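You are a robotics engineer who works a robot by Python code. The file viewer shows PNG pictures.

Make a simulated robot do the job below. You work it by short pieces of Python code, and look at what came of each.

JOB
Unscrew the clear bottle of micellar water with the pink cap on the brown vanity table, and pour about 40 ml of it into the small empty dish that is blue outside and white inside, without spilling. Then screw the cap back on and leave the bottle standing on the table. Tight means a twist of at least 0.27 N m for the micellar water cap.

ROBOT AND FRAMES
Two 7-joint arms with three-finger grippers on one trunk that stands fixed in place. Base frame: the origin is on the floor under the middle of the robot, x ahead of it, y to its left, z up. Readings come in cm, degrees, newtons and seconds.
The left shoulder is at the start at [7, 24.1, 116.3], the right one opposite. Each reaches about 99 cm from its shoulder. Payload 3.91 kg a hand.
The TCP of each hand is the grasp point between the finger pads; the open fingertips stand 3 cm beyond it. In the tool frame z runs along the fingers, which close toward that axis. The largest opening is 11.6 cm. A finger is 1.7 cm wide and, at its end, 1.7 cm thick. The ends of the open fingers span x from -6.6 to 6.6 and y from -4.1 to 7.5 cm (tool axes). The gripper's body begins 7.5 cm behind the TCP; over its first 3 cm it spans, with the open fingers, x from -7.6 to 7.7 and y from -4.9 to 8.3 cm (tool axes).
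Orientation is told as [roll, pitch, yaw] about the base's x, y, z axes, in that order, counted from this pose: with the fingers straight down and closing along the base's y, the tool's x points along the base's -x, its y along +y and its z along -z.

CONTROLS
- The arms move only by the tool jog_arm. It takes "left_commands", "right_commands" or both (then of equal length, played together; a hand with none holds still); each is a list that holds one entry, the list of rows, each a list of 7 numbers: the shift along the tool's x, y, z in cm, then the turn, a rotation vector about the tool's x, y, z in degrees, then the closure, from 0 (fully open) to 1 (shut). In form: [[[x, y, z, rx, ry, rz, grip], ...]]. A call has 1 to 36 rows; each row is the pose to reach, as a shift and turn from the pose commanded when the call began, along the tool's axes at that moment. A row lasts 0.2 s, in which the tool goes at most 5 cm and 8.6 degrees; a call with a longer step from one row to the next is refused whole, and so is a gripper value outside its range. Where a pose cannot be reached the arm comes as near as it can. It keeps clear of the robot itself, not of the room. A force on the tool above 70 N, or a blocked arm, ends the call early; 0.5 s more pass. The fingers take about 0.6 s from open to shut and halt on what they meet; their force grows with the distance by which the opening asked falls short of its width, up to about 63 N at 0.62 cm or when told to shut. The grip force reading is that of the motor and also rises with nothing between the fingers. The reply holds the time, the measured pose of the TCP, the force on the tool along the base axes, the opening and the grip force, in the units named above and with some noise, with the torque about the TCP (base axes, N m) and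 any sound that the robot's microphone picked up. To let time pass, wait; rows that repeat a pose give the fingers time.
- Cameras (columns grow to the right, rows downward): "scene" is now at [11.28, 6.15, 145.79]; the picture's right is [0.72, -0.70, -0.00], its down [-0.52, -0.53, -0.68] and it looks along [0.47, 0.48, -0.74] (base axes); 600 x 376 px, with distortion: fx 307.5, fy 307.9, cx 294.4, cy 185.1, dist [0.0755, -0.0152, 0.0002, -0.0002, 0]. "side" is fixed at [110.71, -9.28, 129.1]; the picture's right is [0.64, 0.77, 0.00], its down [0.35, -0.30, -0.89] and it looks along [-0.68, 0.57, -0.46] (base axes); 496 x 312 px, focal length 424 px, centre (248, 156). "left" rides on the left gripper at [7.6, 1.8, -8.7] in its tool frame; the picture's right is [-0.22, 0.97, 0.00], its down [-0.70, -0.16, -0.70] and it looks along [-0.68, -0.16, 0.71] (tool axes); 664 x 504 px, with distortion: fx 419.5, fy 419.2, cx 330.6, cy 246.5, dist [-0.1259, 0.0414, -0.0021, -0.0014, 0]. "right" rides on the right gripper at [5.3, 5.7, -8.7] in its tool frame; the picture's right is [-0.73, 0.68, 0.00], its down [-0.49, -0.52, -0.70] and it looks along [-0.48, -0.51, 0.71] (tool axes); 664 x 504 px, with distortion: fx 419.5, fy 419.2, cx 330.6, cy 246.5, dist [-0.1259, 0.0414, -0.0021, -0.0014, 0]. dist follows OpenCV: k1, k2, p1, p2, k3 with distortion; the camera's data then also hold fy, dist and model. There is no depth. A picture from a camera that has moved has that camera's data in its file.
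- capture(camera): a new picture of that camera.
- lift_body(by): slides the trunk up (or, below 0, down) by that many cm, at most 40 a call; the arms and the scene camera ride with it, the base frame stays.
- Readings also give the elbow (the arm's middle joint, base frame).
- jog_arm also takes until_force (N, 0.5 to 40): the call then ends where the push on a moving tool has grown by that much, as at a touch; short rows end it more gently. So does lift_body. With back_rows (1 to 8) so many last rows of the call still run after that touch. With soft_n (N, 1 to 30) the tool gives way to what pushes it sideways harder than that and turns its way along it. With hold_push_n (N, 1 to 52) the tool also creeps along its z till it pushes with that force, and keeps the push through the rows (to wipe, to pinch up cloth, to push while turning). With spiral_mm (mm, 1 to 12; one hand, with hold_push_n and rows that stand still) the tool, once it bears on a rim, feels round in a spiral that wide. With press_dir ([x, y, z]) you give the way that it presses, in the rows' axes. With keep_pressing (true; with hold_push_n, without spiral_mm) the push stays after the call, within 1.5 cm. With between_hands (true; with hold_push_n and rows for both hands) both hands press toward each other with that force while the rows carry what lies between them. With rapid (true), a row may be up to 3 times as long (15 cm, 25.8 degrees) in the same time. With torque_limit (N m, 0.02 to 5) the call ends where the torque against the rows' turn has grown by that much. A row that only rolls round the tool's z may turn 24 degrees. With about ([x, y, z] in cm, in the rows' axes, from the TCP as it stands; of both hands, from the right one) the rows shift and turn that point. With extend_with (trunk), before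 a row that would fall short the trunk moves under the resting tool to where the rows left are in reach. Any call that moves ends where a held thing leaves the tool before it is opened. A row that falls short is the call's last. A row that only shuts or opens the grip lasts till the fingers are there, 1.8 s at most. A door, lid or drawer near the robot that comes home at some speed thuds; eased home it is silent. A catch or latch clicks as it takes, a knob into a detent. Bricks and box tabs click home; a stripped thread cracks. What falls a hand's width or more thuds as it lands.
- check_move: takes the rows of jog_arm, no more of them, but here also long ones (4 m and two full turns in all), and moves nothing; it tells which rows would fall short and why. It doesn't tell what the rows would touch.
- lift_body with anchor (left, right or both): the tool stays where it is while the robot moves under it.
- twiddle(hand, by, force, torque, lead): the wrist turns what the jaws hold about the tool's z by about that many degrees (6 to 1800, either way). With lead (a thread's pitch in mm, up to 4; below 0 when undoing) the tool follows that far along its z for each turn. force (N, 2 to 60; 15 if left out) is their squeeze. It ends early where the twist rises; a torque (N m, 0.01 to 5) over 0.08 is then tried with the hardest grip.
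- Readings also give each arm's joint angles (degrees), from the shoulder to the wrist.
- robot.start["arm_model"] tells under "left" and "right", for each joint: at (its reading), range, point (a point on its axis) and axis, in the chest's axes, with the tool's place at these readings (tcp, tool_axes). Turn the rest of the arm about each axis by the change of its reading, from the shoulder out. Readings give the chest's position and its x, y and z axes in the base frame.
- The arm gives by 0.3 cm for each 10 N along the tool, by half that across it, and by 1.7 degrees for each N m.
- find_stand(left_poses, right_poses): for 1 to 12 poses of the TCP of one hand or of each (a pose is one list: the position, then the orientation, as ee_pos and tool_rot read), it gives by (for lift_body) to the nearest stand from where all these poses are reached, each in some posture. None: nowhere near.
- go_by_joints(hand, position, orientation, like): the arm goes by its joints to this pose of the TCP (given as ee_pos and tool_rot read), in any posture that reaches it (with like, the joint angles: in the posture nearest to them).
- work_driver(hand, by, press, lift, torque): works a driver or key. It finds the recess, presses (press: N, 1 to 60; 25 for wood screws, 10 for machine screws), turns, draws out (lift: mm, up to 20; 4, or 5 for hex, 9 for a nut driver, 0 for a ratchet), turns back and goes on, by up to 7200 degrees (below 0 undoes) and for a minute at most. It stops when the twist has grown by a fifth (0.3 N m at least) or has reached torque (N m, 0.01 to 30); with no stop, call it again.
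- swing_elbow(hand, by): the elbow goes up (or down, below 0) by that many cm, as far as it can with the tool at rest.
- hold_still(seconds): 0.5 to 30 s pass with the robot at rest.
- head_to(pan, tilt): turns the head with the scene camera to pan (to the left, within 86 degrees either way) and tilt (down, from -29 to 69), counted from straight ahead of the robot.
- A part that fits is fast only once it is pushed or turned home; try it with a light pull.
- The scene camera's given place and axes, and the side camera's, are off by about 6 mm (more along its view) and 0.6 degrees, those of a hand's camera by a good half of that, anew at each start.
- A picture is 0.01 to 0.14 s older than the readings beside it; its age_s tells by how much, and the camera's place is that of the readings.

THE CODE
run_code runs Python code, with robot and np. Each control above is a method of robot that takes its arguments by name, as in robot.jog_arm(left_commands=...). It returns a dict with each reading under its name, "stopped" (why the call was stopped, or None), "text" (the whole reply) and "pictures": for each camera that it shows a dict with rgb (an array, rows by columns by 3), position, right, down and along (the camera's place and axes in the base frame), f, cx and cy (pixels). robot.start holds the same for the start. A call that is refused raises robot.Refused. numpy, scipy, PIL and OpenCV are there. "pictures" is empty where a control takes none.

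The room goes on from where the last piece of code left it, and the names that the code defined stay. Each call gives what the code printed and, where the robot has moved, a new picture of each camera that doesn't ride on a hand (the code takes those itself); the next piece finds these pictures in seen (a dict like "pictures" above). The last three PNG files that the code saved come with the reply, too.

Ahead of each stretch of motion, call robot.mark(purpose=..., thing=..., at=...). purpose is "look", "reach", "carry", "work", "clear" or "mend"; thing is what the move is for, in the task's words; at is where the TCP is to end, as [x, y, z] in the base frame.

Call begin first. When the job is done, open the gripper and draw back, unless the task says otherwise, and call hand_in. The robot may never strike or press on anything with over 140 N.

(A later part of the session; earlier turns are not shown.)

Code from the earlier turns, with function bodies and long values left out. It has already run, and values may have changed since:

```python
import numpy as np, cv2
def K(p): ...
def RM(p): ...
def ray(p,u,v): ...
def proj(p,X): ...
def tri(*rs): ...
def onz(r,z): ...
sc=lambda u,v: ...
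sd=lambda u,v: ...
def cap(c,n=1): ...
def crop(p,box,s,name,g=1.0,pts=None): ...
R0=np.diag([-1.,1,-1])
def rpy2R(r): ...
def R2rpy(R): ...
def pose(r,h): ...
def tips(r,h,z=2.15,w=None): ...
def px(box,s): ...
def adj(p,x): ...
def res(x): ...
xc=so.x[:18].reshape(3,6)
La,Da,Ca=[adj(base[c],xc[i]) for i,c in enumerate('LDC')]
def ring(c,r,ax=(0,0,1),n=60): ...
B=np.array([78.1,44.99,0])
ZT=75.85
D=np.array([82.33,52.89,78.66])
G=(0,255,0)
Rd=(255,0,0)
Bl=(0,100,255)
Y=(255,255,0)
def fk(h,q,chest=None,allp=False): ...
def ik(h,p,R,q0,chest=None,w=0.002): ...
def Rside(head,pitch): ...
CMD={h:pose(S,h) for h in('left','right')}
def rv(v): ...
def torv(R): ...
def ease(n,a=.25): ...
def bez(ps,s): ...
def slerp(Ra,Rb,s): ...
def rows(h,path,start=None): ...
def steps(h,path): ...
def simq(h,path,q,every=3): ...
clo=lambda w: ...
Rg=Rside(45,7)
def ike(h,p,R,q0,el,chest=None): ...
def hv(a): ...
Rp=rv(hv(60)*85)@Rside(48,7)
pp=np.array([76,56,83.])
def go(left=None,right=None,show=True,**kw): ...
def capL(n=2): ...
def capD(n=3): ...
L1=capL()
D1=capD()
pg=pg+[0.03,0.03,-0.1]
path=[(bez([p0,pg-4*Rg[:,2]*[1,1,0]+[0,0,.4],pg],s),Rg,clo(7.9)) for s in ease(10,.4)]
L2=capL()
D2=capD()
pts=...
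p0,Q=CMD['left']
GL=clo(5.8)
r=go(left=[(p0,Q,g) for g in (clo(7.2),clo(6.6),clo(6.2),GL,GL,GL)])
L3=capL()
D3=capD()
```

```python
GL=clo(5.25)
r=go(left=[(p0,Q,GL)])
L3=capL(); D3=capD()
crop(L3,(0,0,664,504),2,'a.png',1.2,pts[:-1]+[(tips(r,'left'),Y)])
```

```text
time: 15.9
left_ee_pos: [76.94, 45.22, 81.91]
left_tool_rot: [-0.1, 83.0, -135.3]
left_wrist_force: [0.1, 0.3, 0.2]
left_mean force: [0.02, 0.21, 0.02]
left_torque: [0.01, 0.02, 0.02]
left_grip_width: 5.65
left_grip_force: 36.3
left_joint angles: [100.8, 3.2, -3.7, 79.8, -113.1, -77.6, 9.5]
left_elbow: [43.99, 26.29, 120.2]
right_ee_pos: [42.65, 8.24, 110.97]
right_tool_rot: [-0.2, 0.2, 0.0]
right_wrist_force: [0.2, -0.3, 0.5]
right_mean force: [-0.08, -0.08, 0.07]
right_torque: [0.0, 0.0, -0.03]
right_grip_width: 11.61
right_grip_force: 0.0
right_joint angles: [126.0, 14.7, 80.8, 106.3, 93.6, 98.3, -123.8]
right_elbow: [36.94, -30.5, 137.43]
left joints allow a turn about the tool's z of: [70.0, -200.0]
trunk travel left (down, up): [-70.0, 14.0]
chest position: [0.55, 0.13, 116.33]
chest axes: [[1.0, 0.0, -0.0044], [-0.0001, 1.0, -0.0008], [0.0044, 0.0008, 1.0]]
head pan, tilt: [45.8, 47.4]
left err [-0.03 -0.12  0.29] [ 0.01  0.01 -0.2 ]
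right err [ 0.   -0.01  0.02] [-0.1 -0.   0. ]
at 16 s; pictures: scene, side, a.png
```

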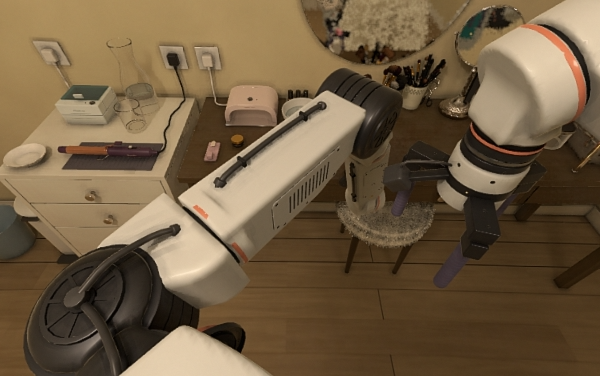

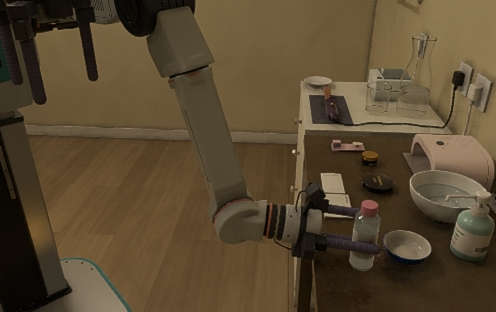

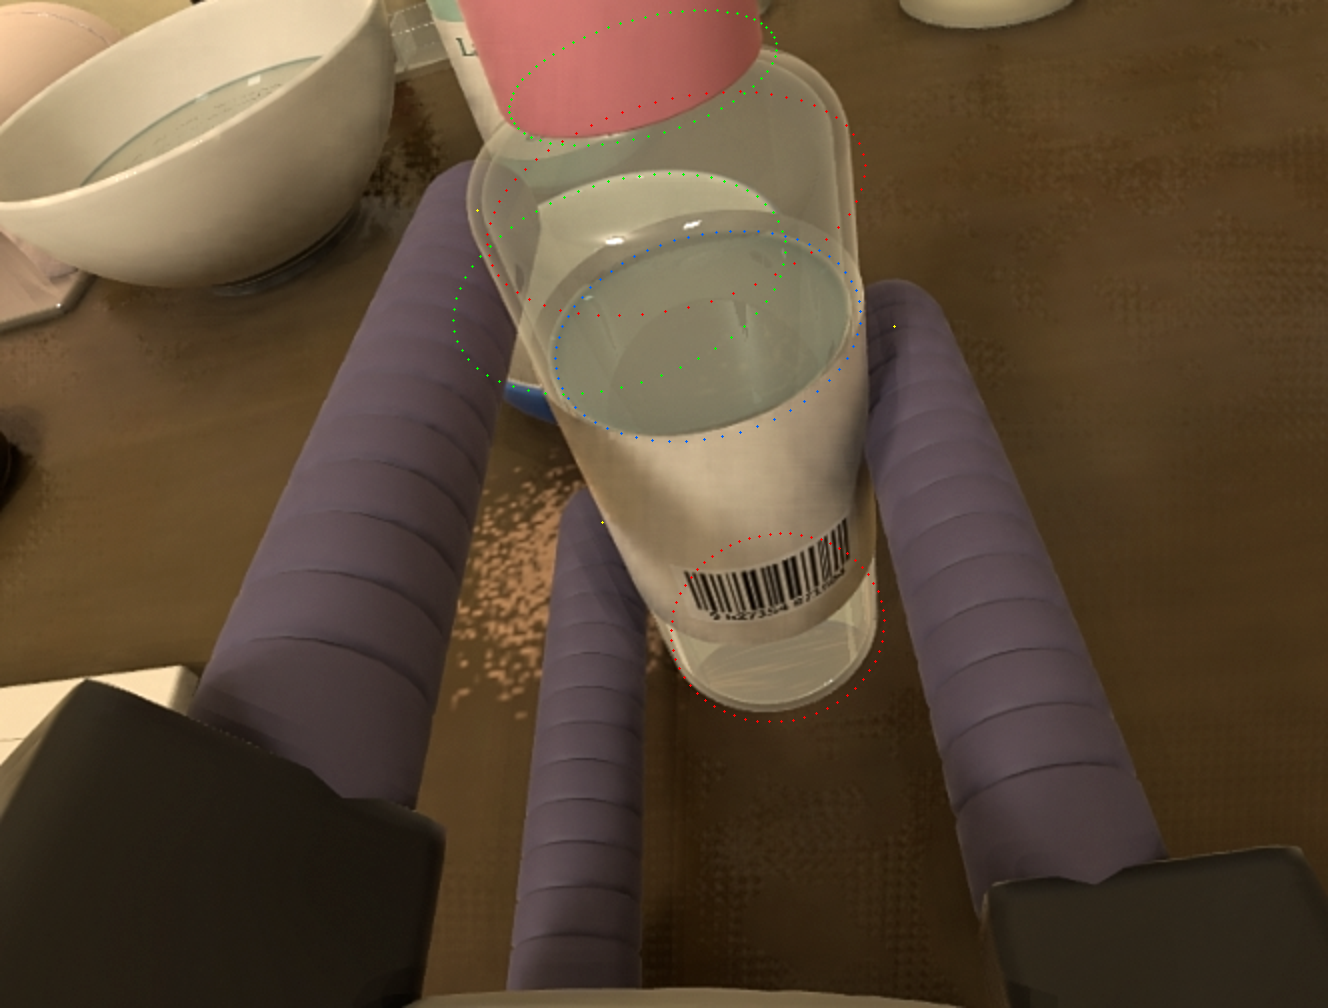

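```python
pG=np.array([76.95,45.2,81.9]); RG=rv([0,0,-.15])@Rg; cmdG=CMD['left']; Lgrip=L3
B=np.array([78.1,45.04,0]); ZT=75.9
b0=RG.T@(B+[0,0,ZT]-pG); ab=RG.T@np.array([0,0,1.]); print(b0,ab)
HCAP=88.7-ZT
def bpt(p,R,h): return p+R@(b0+ab*h)
RH=Rside(-10,7); CH=np.array([62.5,14,97.]); pH=CH-RH@(b0+ab*HCAP); print(pH)
p0,Q=CMD['left']; N=34
sl=ease(N,.25)
pathL=[(bez([p0,p0+[-1,-1,11],pH+[4,18,0],pH],s),rv([0,0,-55*np.clip((s-.08)/.92,0,1)])@Q,GL) for s in sl]
pr0,Qr=CMD['right']; ROLL=255
pRa=CH+[0,0,7.5]
pathR=[(bez([pr0,pr0+[7,-8,0],pRa+[-1,-10,4],pRa],s),slerp(Qr,R0,s)@rv([0,0,ROLL*t]),clo(4.4)*min(1,1.6*s)) for s,t in zip(sl,ease(N,.1))]
print(steps('left',pathL),steps('right',pathR))
qL=simq('left',pathL,r['left_joint angles'],5); qR=simq('right',pathR,r['right_joint angles'],5)
print(robot.check_move(left_commands=rows('left',pathL),right_commands=rows('right',pathR))['text'])
```

```text
[-5.87  0.92  1.43] [ 0.99  0.   -0.12]
[61.97 15.03 90.2 ]
(np.float64(1.9547637928412396), np.float64(2.3444160272804835)) (np.float64(1.1126921584539426), np.float64(8.333344783227272))
0 [77.  45.3 81.6] [ 100.    3.   -4.   78. -113.  -77.    9.] 0.0 [ 44.  27. 119.]
5 [76.6 44.9 83.9] [ 104.    3.   -4.   82. -113.  -77.    9.] 0.0 [ 44.  26. 122.]
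10 [74.6 42.4 87.8] [ 112.    3.   -6.   96. -126.  -79.   18.] 0.0 [ 43.  26. 127.]
15 [71.3 37.7 89.8] [ 117.    2.   -6.  108. -137.  -87.   26.] 0.0 [ 41.  26. 130.]
20 [67.6 31.  90.4] [ 120.    1.   -4.  117. -143.  -96.   32.] 0.0 [ 41.  25. 132.]
25 [64.1 22.5 90.3] [ 120.   -2.    1.  123. -146. -104.   33.] 0.0 [ 41.  23. 132.]
30 [62.1 15.6 90.2] [ 120.   -6.    5.  125. -148. -107.   32.] 0.0 [ 40.  20. 132.]
33 [62.  15.  90.2] [ 120.   -6.    5.  125. -148. -107.   32.] 0.0 [ 40.  20. 132.]
0 [ 42.7   8.2 110.9] [ 126.   15.   80.  106.   94.   98. -124.] 0.0 [ 37. -30. 137.]
5 [ 44.3   6.6 110.9] [126.  17.  79. 105.  94.  98. -91.] 0.0 [ 37. -32. 137.]
10 [ 48.9   4.3 110.5] [126.  18.  75. 101.  93.  98. -57.] 0.0 [ 37. -33. 137.]
15 [ 53.9   4.1 109.5] [124.  16.  72.  93.  93.  98. -21.] 0.0 [ 38. -31. 136.]
20 [ 58.3   6.1 108. ] [121.  10.  70.  83.  93.  98.  16.] 0.0 [ 39. -28. 134.]
25 [ 61.4  10.  106.2] [118.   3.  68.  72.  93.  98.  54.] 0.0 [ 40. -23. 133.]
30 [ 62.5  13.7 104.6] [116.  -4.  67.  64.  94.  98.  94.] 0.0 [ 41. -19. 131.]
33 [ 62.5  14.  104.5] [115.  -4.  67.  63.  94.  98. 105.] 0.0 [ 41. -18. 131.]
every row is in reach
at 16 s; pictures: scene, side
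```

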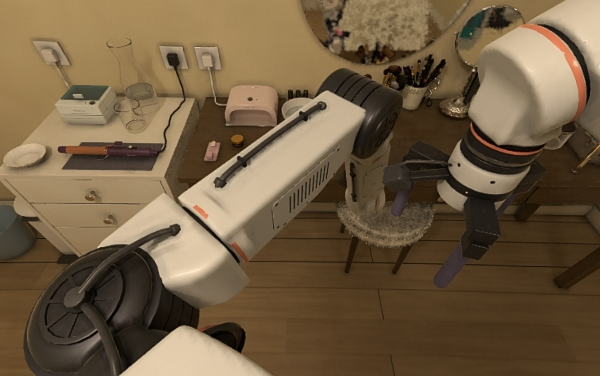

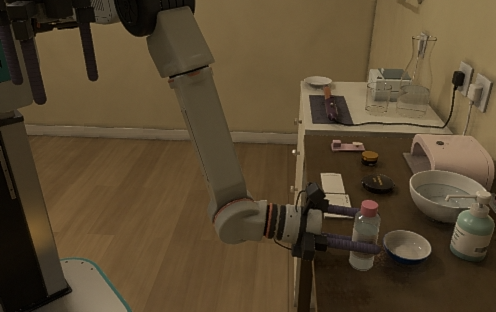

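```python
robot.mark(purpose='carry',thing='bottle of micellar water, to where the right hand reaches its cap',at=[float(x) for x in pH])
r=go(left=pathL,right=pathR)
def marks(r):
    p,R=pose(r,'left'); a=R@ab
    return [(ring(bpt(p,R,HCAP),1.36,a),G),(ring(bpt(p,R,0),2.1,a),Rd),(ring(bpt(p,R,9.8),2.1,a),Rd),(tips(r,'left'),Y),(tips(r,'right'),Y)]
L4=capL(); D4=capD(); R4=cap('right',3); C4=adj(cap('scene',3),xc[2])
crop(L4,(0,0,664,504),1,'a.png',1.2,marks(r))
crop(D4,(90,110,230,270),7,'b.png',1.7,marks(r))
crop(R4,(0,0,664,504),2,'c.png',1.3,marks(r))
```

```text
time: 23.5
left_ee_pos: [61.9, 14.84, 90.46]
left_tool_rot: [2.1, 83.2, 172.2]
left_wrist_force: [-0.6, -0.1, -0.7]
left_torque: [0.03, 0.01, 0.01]
left_grip_width: 5.65
left_grip_force: 36.8
left_joint angles: [121.2, -6.4, 5.7, 126.4, -146.8, -107.8, 32.9]
left_elbow: [39.93, 19.81, 132.31]
right_ee_pos: [62.49, 13.9, 104.66]
right_tool_rot: [-0.3, -0.2, 104.9]
right_wrist_force: [0.0, -0.3, -0.8]
right_torque: [0.02, 0.01, 0.0]
right_grip_width: 4.46
right_grip_force: 0.0
right_joint angles: [115.8, -3.3, 68.3, 65.2, 93.4, 97.6, 106.5]
right_elbow: [40.4, -18.62, 131.14]
left joints allow a turn about the tool's z of: [30.0, -170.0]
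right joints allow a turn about the tool's z of: [70.0, -270.0]
trunk travel left (down, up): [-70.0, 14.0]
chest position: [0.58, 0.16, 116.21]
chest axes: [[1.0, 0.0, -0.0046], [0.0, 1.0, -0.0007], [0.0046, 0.0007, 1.0]]
head pan, tilt: [45.8, 47.4]
left err [-0.07 -0.19  0.26] [-0.28 -0.16  0.12]
right err [-0.01 -0.1   0.16] [ 0.27 -0.24 -0.1 ]
at 24 s; pictures: scene, side, a.png, b.png, c.png
```

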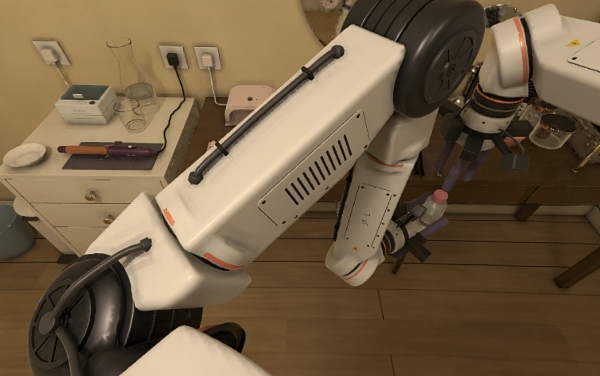

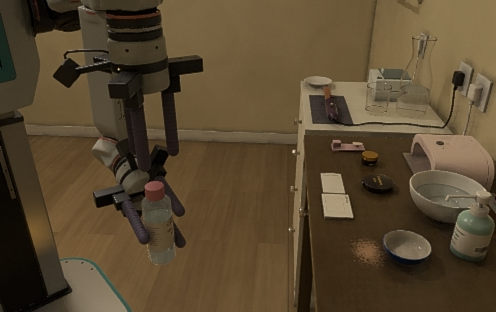

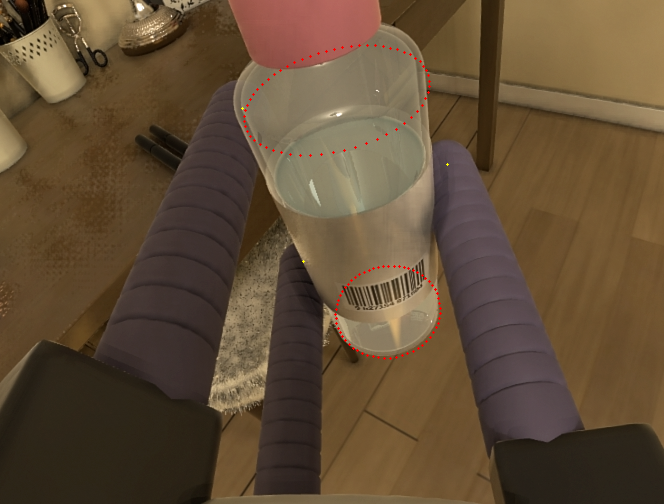

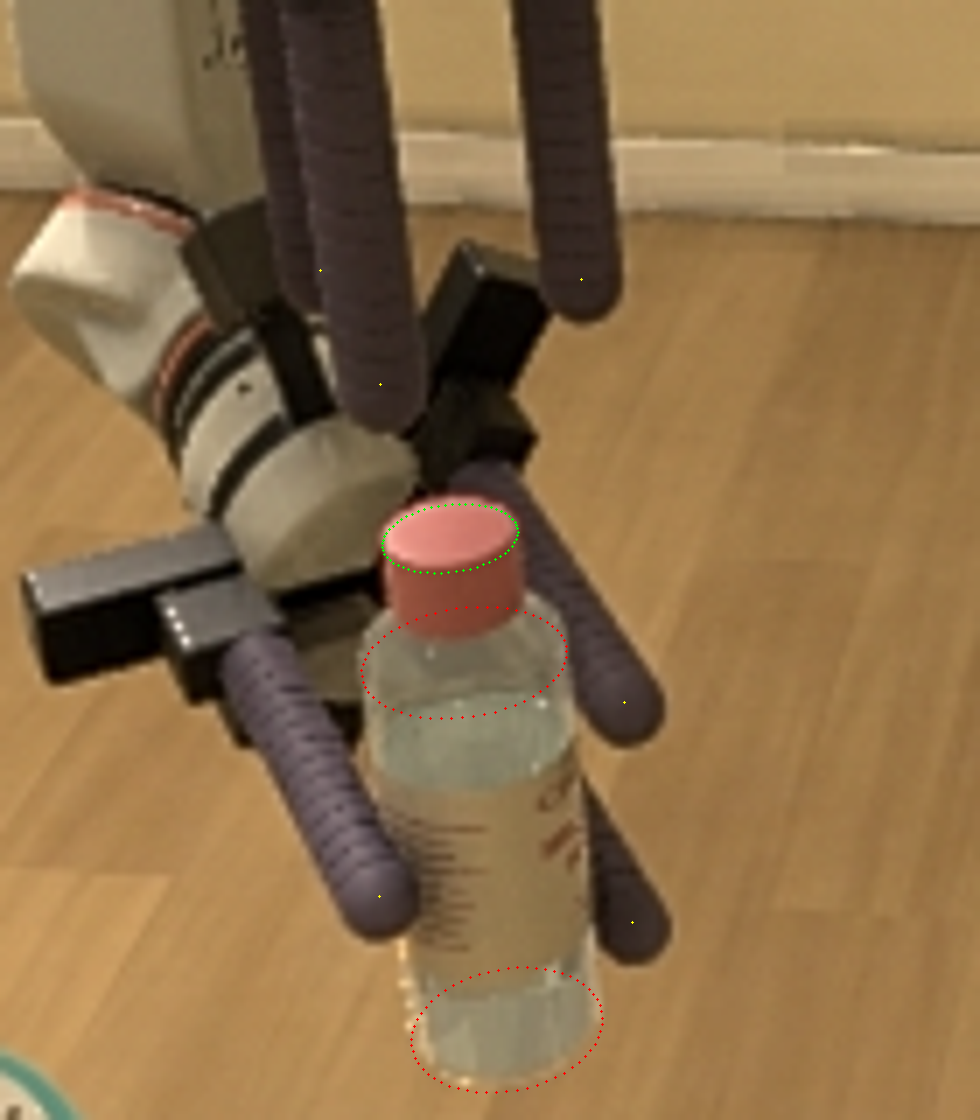

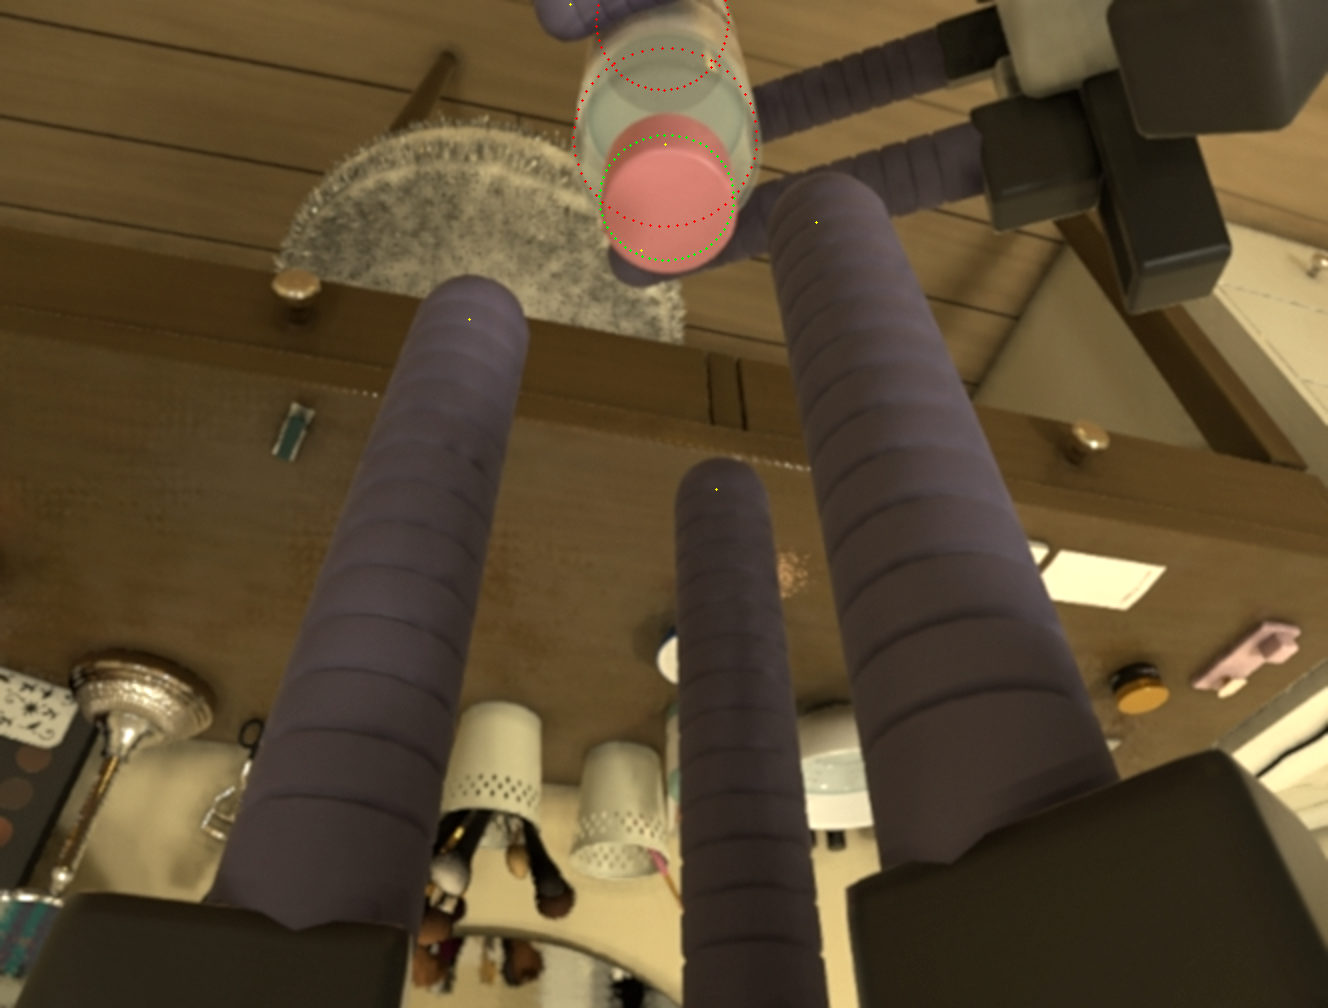

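```python
HCAP=12.95
p,R=pose(r,'left'); ctop=bpt(p,RH,HCAP); print(ctop,bpt(p,R,HCAP))
errR=np.array([0,-.1,.16])
pC=ctop+[0,0,.9]-errR
pr0,Qr=CMD['right']
robot.mark(purpose='reach',thing='pink cap of the micellar water',at=[float(x) for x in pC])
RC=Qr@rv([0,0,56])
path=[(pr0+(pC-pr0)*np.array([min(1,2*s),min(1,2*s),s]),Qr@rv([0,0,56*s]),clo(4.4-.6*s)) for s in ease(11,.35)]
GR=clo(1.85)
path+=[(pC,RC,g) for g in (clo(3.0),clo(2.5),GR,GR,GR,GR)]
r=go(right=path)
L5=capL(); D5=capD(); R5=cap('right',2)
crop(L5,(0,0,664,504),1,'a.png',1.2)
crop(D5,(90,110,230,270),7,'b.png',1.7)
crop(R5,(0,0,664,504),2,'c.png',1.3)
```

```text
[62.43 13.81 97.41] [62.41 13.84 97.42]
time: 27.7
left_ee_pos: [61.9, 14.83, 90.43]
left_tool_rot: [1.6, 83.2, 171.6]
left_wrist_force: [-0.9, -1.0, -0.9]
left_mean force: [-1.14, -0.55, -1.26]
left_torque: [0.03, -0.04, 0.13]
left_grip_width: 5.65
left_grip_force: 36.6
left_joint angles: [121.1, -6.4, 5.6, 126.4, -146.9, -107.9, 32.9]
left_elbow: [39.93, 19.81, 132.31]
right_ee_pos: [62.45, 13.85, 98.25]
right_tool_rot: [0.0, -0.4, 48.5]
right_wrist_force: [0.9, 0.5, -0.5]
right_mean force: [0.6, 0.69, 0.07]
right_torque: [0.05, -0.04, -0.15]
right_grip_width: 2.52
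right_grip_force: 58.5
right_joint angles: [111.0, -2.9, 66.8, 67.7, 91.9, 91.6, 167.2]
right_elbow: [41.78, -19.21, 128.0]
right joints allow a turn about the tool's z of: [0.0, -330.0]
trunk travel left (down, up): [-70.0, 14.0]
chest position: [0.59, 0.17, 116.21]
chest axes: [[1.0, 0.0, -0.0046], [0.0, 1.0, -0.0008], [0.0046, 0.0008, 1.0]]
head pan, tilt: [45.8, 47.4]
left err [-0.07 -0.2   0.23] [-0.22 -0.17  0.01]
right err [ 0.02 -0.06  0.1 ] [ 0.3  -0.26 -0.5 ]
at 28 s; pictures: scene, side, a.png, b.png, c.png
```

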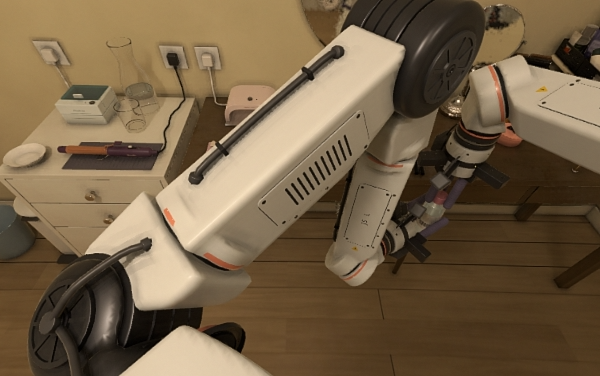

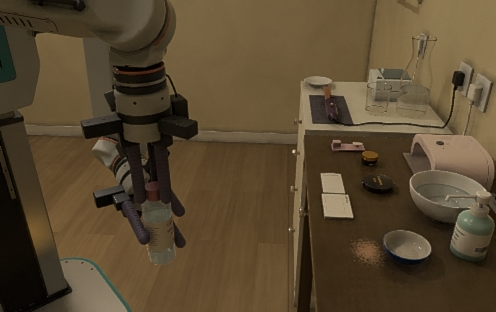

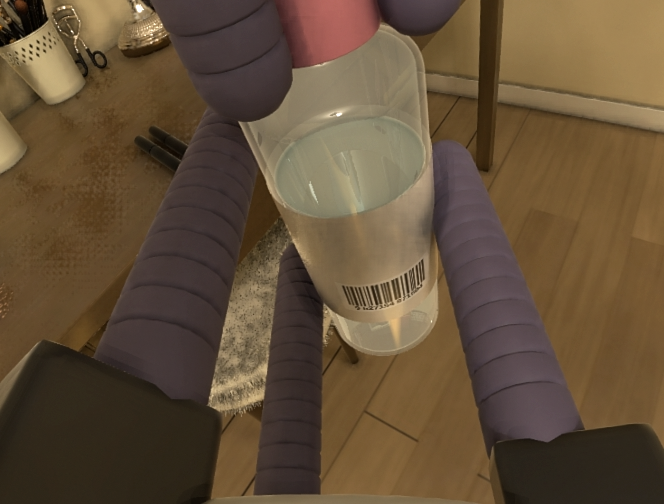

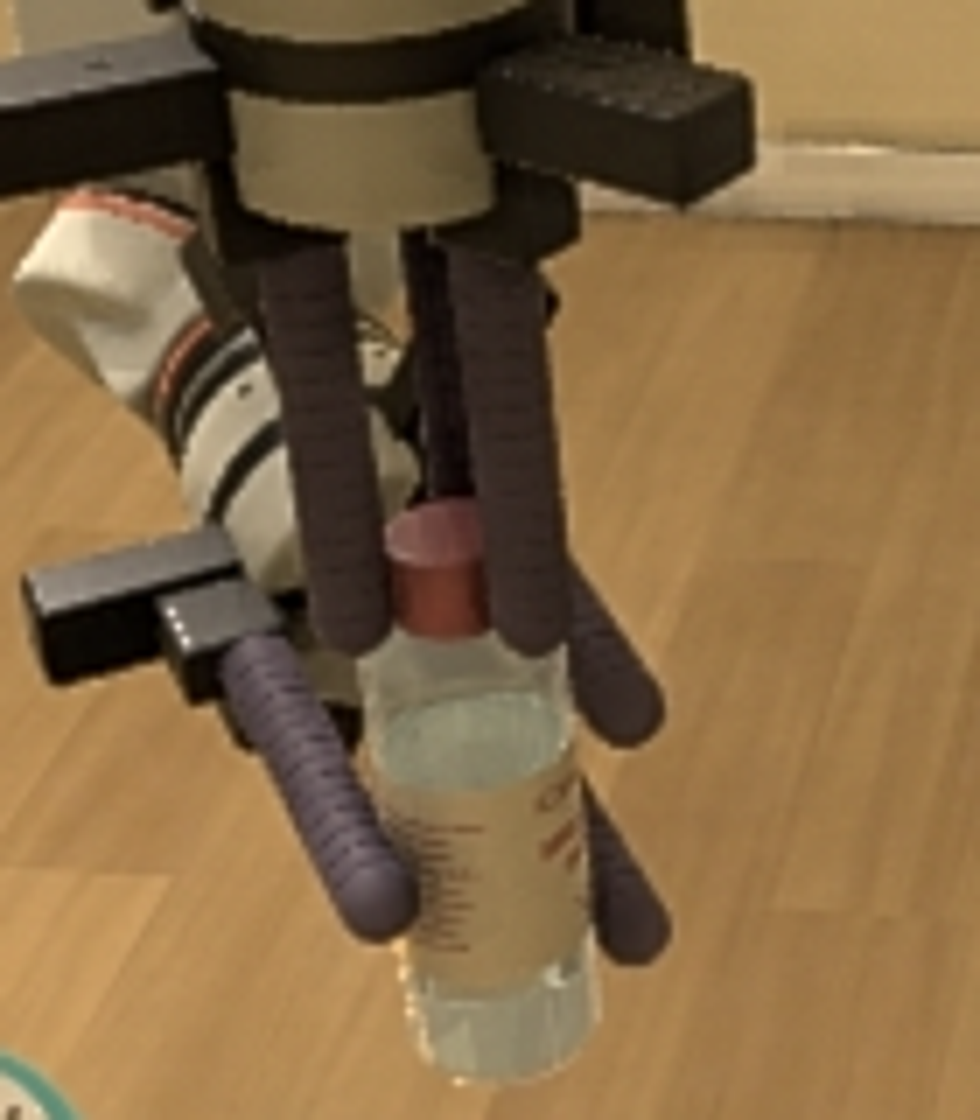

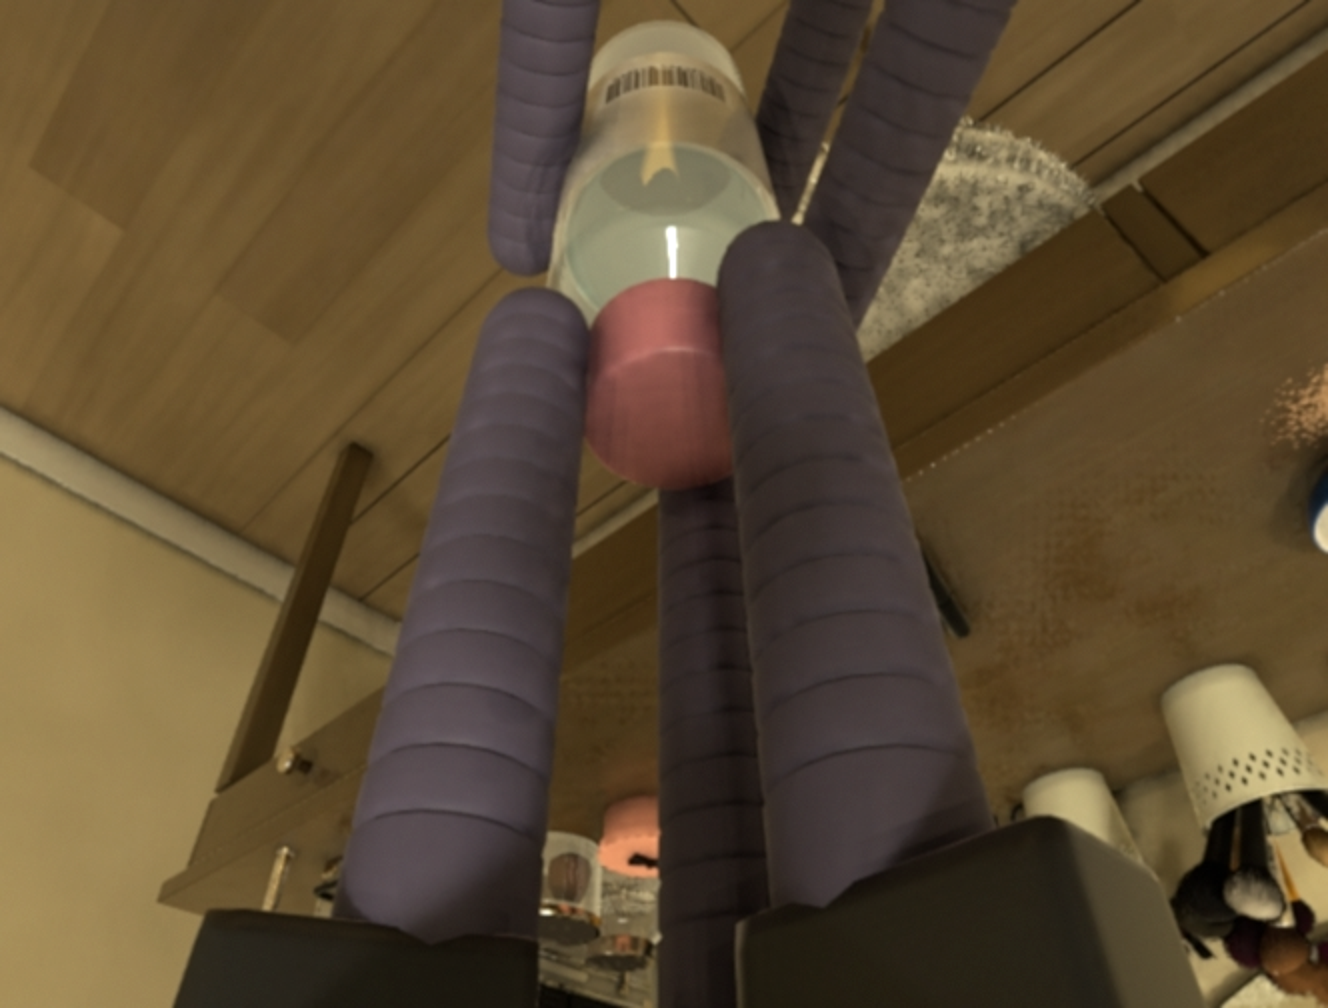

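```python
robot.mark(purpose='work',thing='unscrew the pink cap',at=[float(x) for x in pC+[0,0,.3]])
PITCH=.3
def screw(angs,g,base=None,dz=0): 
    pb,Rb=base or (pC,RC)
    return [(pb+[0,0,-a/360*PITCH+dz],Rb@rv([0,0,a]),g) for a in angs]
r=go(right=screw([-3,-8,-15,-24,-35,-46,-55,-60],GR),torque_limit=1.3)
L6=capL(); R6=cap('right',2)
crop(L6,(0,0,664,504),1,'a.png',1.2)
crop(R6,(0,0,664,504),1,'c.png',1.3)
```

```text
time: 29.7
left_ee_pos: [61.9, 14.81, 90.42]
left_tool_rot: [0.6, 83.3, 170.3]
left_wrist_force: [-1.9, -1.7, -1.6]
left_torque: [0.12, -0.16, 0.01]
left_grip_width: 5.65
left_grip_force: 36.3
left_joint angles: [121.0, -6.4, 5.5, 126.3, -147.1, -108.1, 32.9]
left_elbow: [40.2, 19.48, 132.44]
right_ee_pos: [62.44, 13.83, 98.29]
right_tool_rot: [0.0, -0.2, 108.9]
right_wrist_force: [1.1, 2.5, 0.1]
right_torque: [0.09, 0.02, -0.04]
right_grip_width: 2.52
right_grip_force: 58.1
right_joint angles: [111.0, -3.0, 66.7, 67.5, 91.9, 92.0, 106.6]
right_elbow: [41.78, -19.21, 128.0]
right joints allow a turn about the tool's z of: [60.0, -270.0]
trunk travel left (down, up): [-70.0, 14.0]
chest position: [0.58, 0.18, 116.19]
chest axes: [[1.0, 0.0, -0.0046], [0.0, 1.0, -0.0009], [0.0046, 0.0009, 1.0]]
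head pan, tilt: [45.8, 47.4]
left err [-0.07 -0.22  0.22] [-0.12 -0.28 -0.3 ]
right err [ 0.01 -0.08  0.09] [ 0.19  0.06 -0.1 ]
at 30 s; pictures: scene, side, a.png, c.png
```

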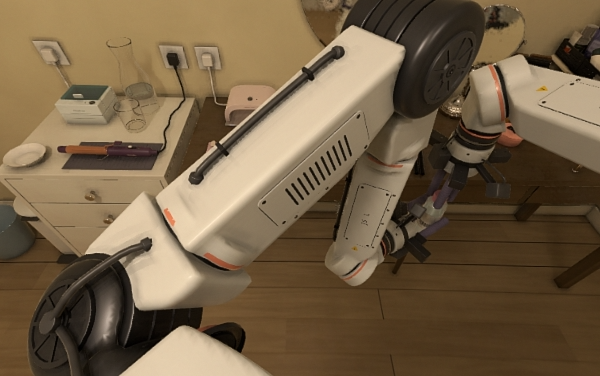

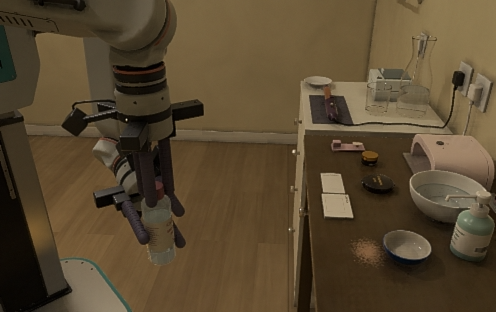

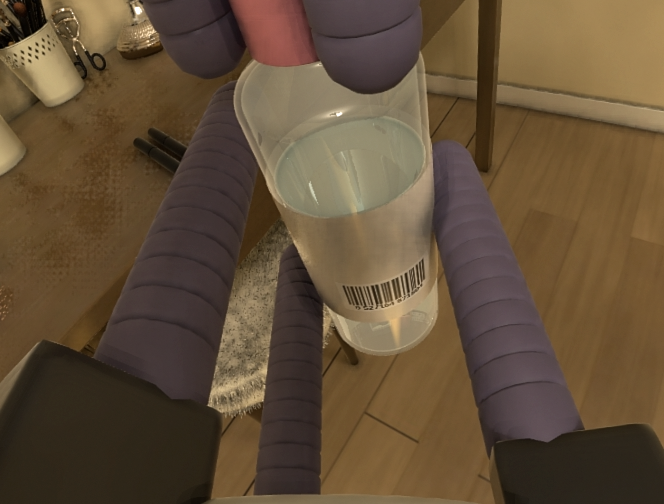

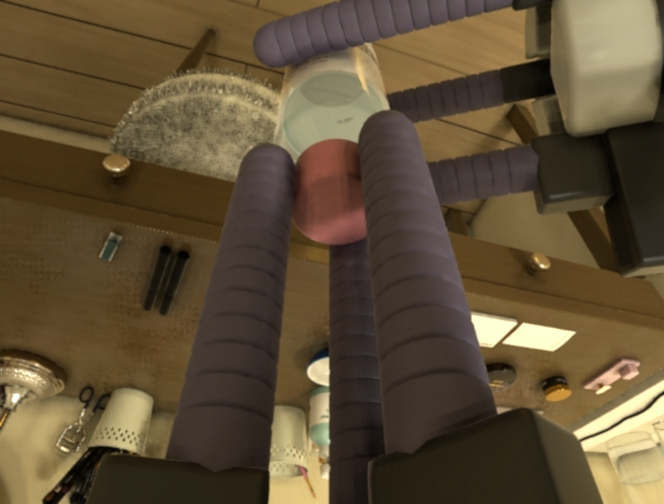

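```python
angs=-60-268*ease(20,.2)
path=screw(angs,GR); path=[(p+[0,0,.1*(i+1)/20],R,g) for i,(p,R,g) in enumerate(path)]; path+=[path[-1]]*3
r=go(right=path,torque_limit=.8)
L7=capL(); R7=cap('right',2); D7=capD()
crop(L7,(0,0,664,504),1,'a.png',1.2)
crop(D7,(90,110,230,270),7,'b.png',1.7)
crop(R7,(0,0,664,504),1,'c.png',1.3)
```

```text
time: 34.3
left_ee_pos: [61.88, 14.83, 90.43]
left_tool_rot: [1.6, 83.3, 171.3]
left_wrist_force: [-1.6, -0.2, -0.5]
left_mean force: [-2.27, -0.85, -1.63]
left_torque: [0.03, -0.08, -0.02]
left_grip_width: 5.65
left_grip_force: 36.7
left_joint angles: [121.1, -6.4, 5.5, 126.4, -147.3, -108.0, 33.1]
left_elbow: [40.14, 19.64, 132.5]
right_ee_pos: [62.34, 13.88, 98.62]
right_tool_rot: [0.0, -0.5, 16.8]
right_wrist_force: [2.2, 1.0, 1.4]
right_mean force: [1.6, 0.53, 0.18]
right_torque: [0.04, -0.02, 0.01]
right_grip_width: 2.52
right_grip_force: 58.6
right_joint angles: [110.4, -2.5, 68.3, 68.0, 89.6, 92.8, -160.8]
right_elbow: [42.02, -19.39, 128.05]
right joints allow a turn about the tool's z of: [330.0, -10.0]
trunk travel left (down, up): [-70.0, 14.0]
chest position: [0.57, 0.08, 116.23]
chest axes: [[1.0, 0.0, -0.0046], [0.0, 1.0, -0.0007], [0.0046, 0.0007, 1.0]]
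head pan, tilt: [45.8, 47.4]
left err [-0.09 -0.2   0.23] [-0.24 -0.26 -0.29]
right err [-0.09 -0.03  0.1 ] [ 0.15 -0.48 -0.2 ]
at 34 s; pictures: scene, side, a.png, b.png, c.png
```

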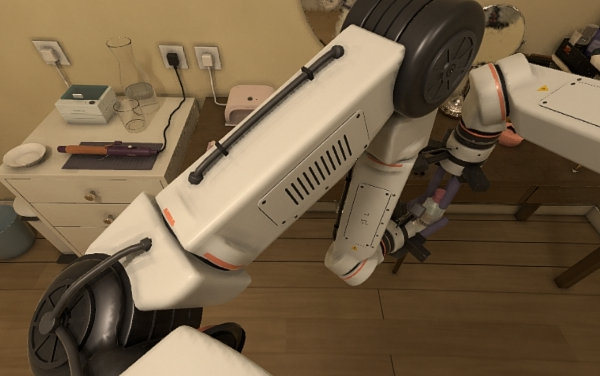

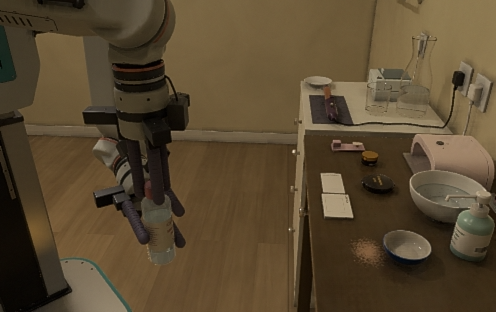

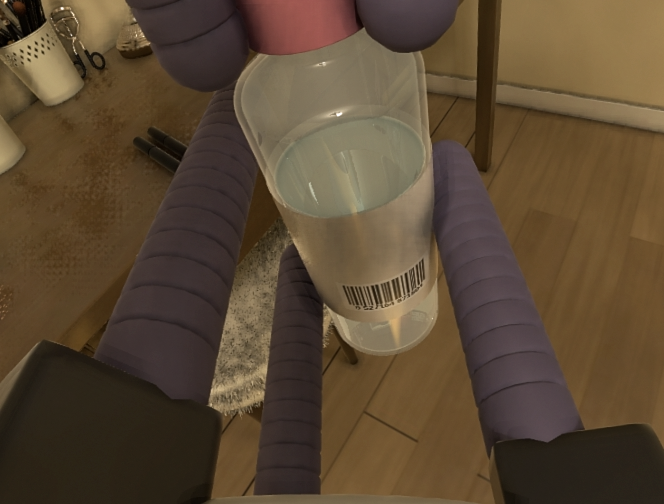

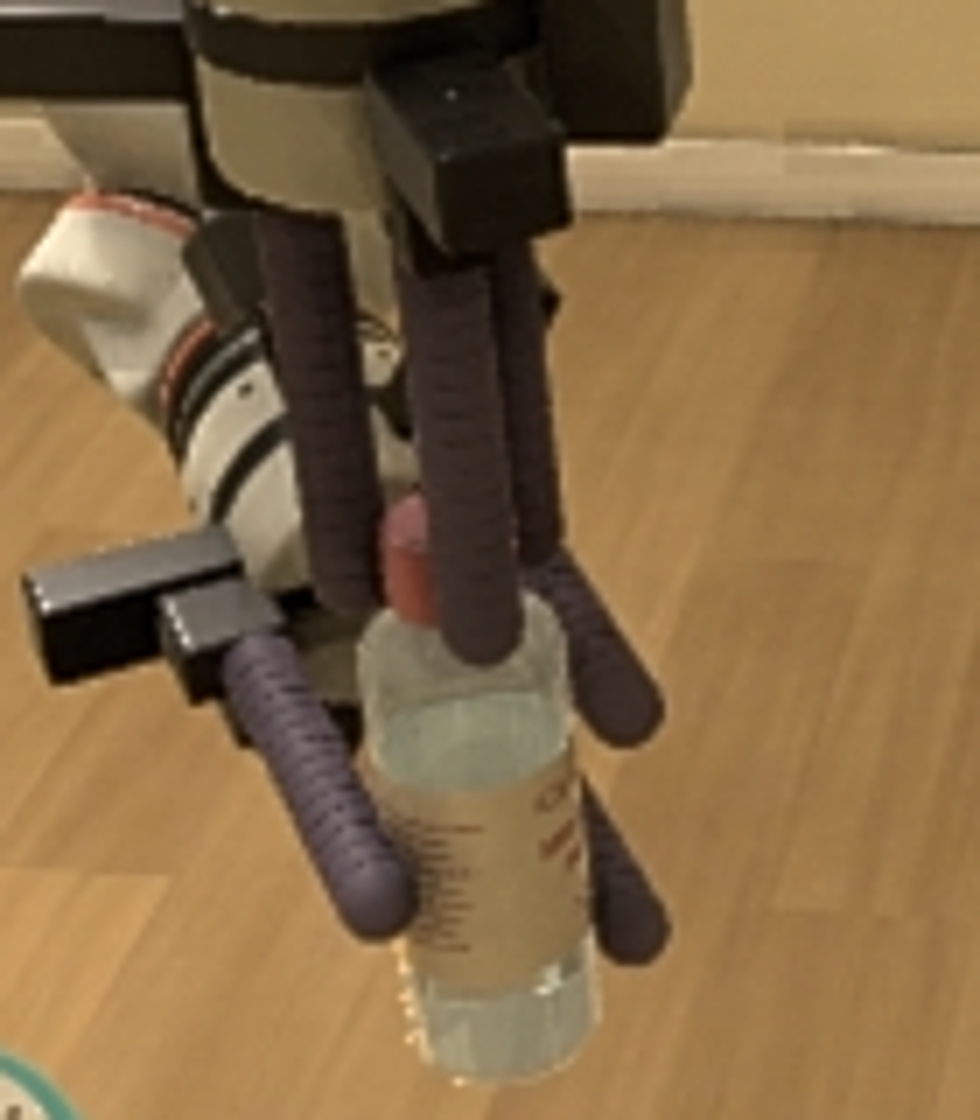

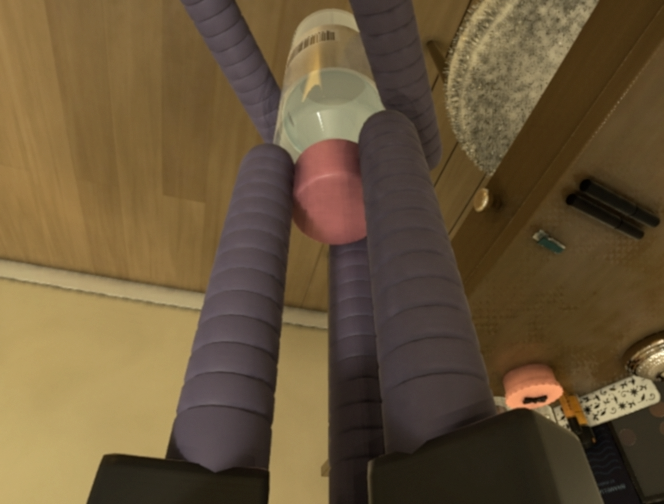

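```python
pU,RU=CMD['right']
robot.mark(purpose='work',thing='lift the pink cap off',at=[float(x) for x in pU+[0,0,3.5]])
r=go(right=[(pU+[0,0,z],RU,GR) for z in (.1,.25,.45,.7,1.0,1.4,1.9,2.4,2.9,3.3,3.5)],until_force=5)
L8=capL(); R8=cap('right',2); D8=capD()
crop(L8,(0,0,664,504),1,'a.png',1.2)
crop(D8,(90,110,230,270),7,'b.png',1.7)
crop(R8,(0,0,664,504),1,'c.png',1.3)
```

```text
time: 35.6
left_ee_pos: [61.9, 14.93, 90.52]
left_tool_rot: [2.4, 83.2, 172.1]
left_wrist_force: [-0.5, -0.7, 0.1]
left_torque: [0.06, -0.02, -0.04]
left_grip_width: 5.65
left_grip_force: 36.3
left_joint angles: [121.3, -6.3, 5.5, 126.5, -147.3, -108.0, 33.1]
left_elbow: [39.81, 19.61, 132.35]
right_ee_pos: [62.44, 13.93, 98.68]
right_tool_rot: [0.0, -0.4, 16.6]
right_wrist_force: [1.6, 0.5, -1.3]
right_torque: [0.02, -0.06, 0.02]
right_grip_width: 2.52
right_grip_force: 58.3
right_joint angles: [110.5, -2.5, 68.3, 68.0, 89.6, 93.0, -160.8]
right_elbow: [41.74, -19.48, 128.35]
right joints allow a turn about the tool's z of: [330.0, -10.0]
trunk travel left (down, up): [-69.9, 14.1]
chest position: [0.58, 0.07, 116.23]
chest axes: [[1.0, 0.0, -0.0046], [0.0, 1.0, -0.0007], [0.0046, 0.0007, 1.0]]
head pan, tilt: [45.8, 47.4]
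stopped in row 4 (right hand): the force on the tool changed by as much as was asked; the commanded pose now lies on the row's line, as far along as the tool got
left err [-0.07 -0.1   0.32] [-0.32 -0.15 -0.28]
right err [0. 0. 0.] [0. 0. 0.]
at 36 s; pictures: scene, side, a.png, b.png, c.png
```

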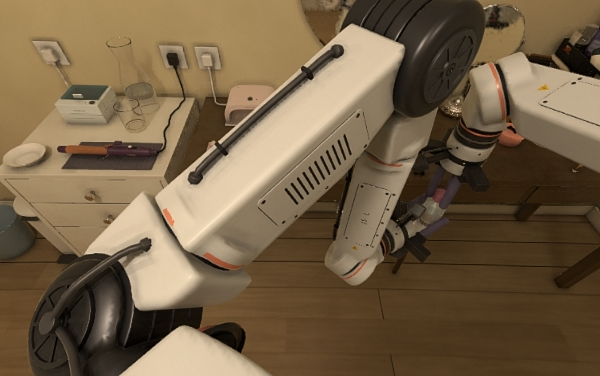

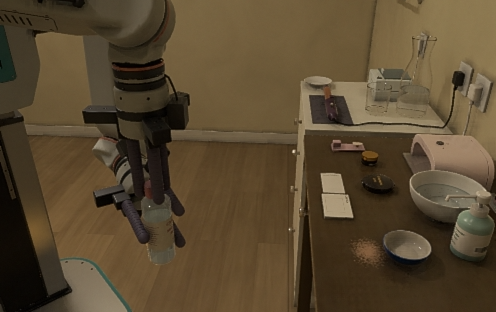

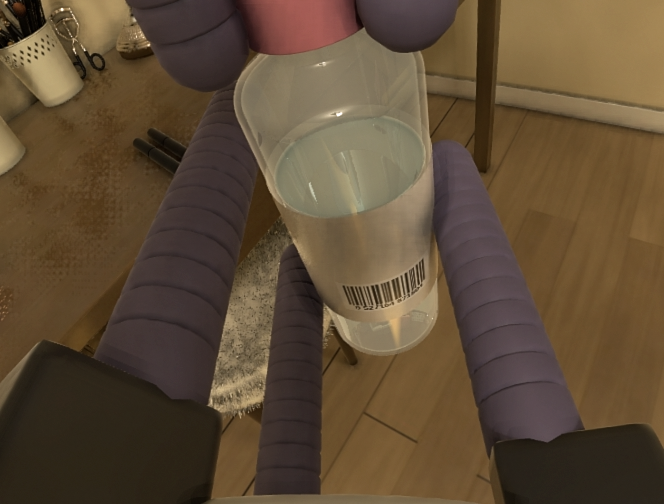

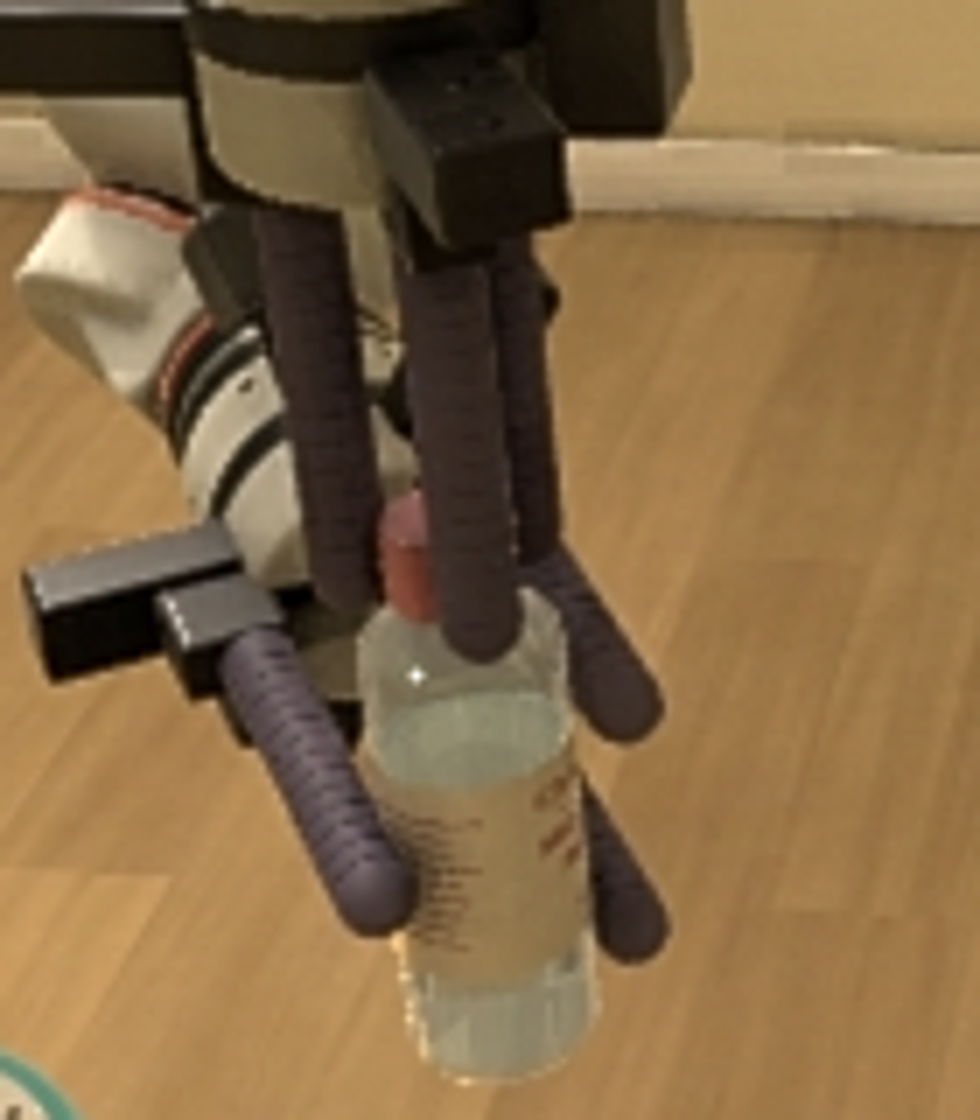

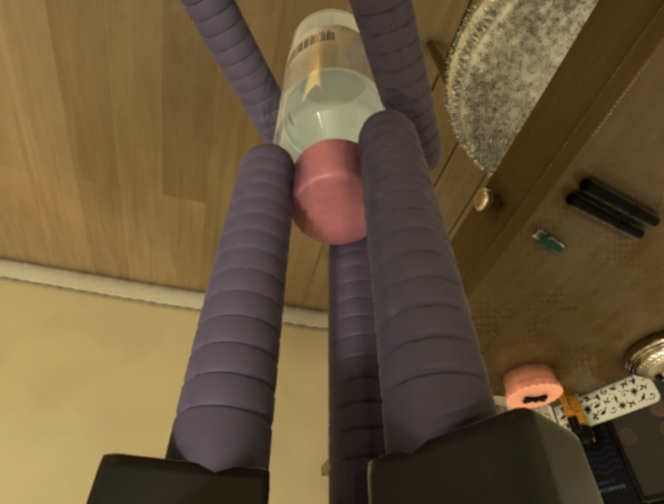

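```python
CMD['right']=(pU+[0,0,.14],RU)
robot.mark(purpose='work',thing='unscrew the pink cap, second stroke',at=[float(x) for x in pU+[0,0,.4]])
p1=pU+[0.03,0.02,0.0]
go_=clo(3.5)
path=[(p1,RU,go_)]+[(p1,RU@rv([0,0,a]),go_) for a in 328*ease(18,.2)]
path+=[(p1,RC,g) for g in (clo(2.8),GR,GR)]
r=go(right=path)
PITCH=.39
angs=-328*ease(21,.2)
path=screw(angs,GR,(p1,RC)); path=[(p+[0,0,.08*(i+1)/21],R,g) for i,(p,R,g) in enumerate(path)]; path+=[path[-1]]*3
if not r['stopped'] and r['right_grip_force']>40:
    r=go(right=path,torque_limit=.8)
L9=capL(); R9=cap('right',2); D9=capD()
crop(L9,(0,0,664,504),1,'a.png',1.2)
crop(D9,(90,110,230,270),7,'b.png',1.7)
crop(R9,(0,0,664,504),1,'c.png',1.3)
```

```text
time: 41.5
left_ee_pos: [61.91, 14.96, 90.51]
left_tool_rot: [2.9, 83.3, 172.7]
left_wrist_force: [-1.1, 0.9, -1.2]
left_mean force: [-0.2, -0.12, -0.55]
left_torque: [0.01, 0.03, -0.04]
left_grip_width: 5.65
left_grip_force: 35.8
left_joint angles: [121.1, -6.3, 5.4, 126.4, -147.4, -108.0, 33.2]
left_elbow: [39.81, 19.61, 132.35]
right_ee_pos: [62.42, 13.94, 98.58]
right_tool_rot: [0.0, 0.0, 49.1]
right_wrist_force: [0.5, -0.7, 0.7]
right_mean force: [0.37, -0.24, 0.11]
right_torque: [-0.02, -0.01, -0.01]
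right_grip_width: 2.52
right_grip_force: 61.6
right_joint angles: [109.4, -2.5, 69.3, 67.4, 88.1, 94.2, 166.3]
right_elbow: [42.0, -19.43, 127.54]
right joints allow a turn about the tool's z of: [0.0, -330.0]
trunk travel left (down, up): [-69.9, 14.1]
chest position: [0.5, 0.01, 116.23]
chest axes: [[1.0, 0.0, -0.0046], [0.0, 1.0, -0.0007], [0.0046, 0.0007, 1.0]]
head pan, tilt: [45.8, 47.4]
left err [-0.06 -0.07  0.31] [-0.39 -0.24 -0.18]
right err [-0.04  0.01  0.06] [-0.  -0.   0.1]
time: 46.6
left_ee_pos: [61.92, 14.94, 90.52]
left_tool_rot: [2.7, 83.3, 172.4]
left_wrist_force: [0.2, 0.3, -0.8]
left_mean force: [0.12, 0.39, -1.02]
left_torque: [0.01, 0.01, 0.0]
left_grip_width: 5.65
left_grip_force: 35.9
left_joint angles: [121.0, -6.3, 5.5, 126.3, -147.3, -108.1, 33.2]
left_elbow: [40.34, 19.68, 132.35]
right_ee_pos: [62.38, 13.79, 98.96]
right_tool_rot: [0.1, -0.2, 16.8]
right_wrist_force: [-0.3, -0.7, -0.7]
right_mean force: [-0.05, 0.23, 0.04]
right_torque: [0.0, 0.0, 0.01]
right_grip_width: 2.52
right_grip_force: 61.5
right_joint angles: [110.0, -2.5, 69.1, 67.3, 88.7, 94.2, -161.6]
right_elbow: [42.02, -19.43, 127.65]
right joints allow a turn about the tool's z of: [330.0, -10.0]
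trunk travel left (down, up): [-69.9, 14.1]
chest position: [0.5, 0.01, 116.28]
chest axes: [[1.0, 0.0, -0.0046], [0.0, 1.0, -0.0007], [0.0046, 0.0007, 1.0]]
head pan, tilt: [45.8, 47.4]
left err [-0.05 -0.09  0.32] [-0.36 -0.25 -0.28]
right err [-0.08 -0.14  0.  ] [ 0.15 -0.16 -0.2 ]
at 47 s; pictures: scene, side, a.png, b.png, c.png
```

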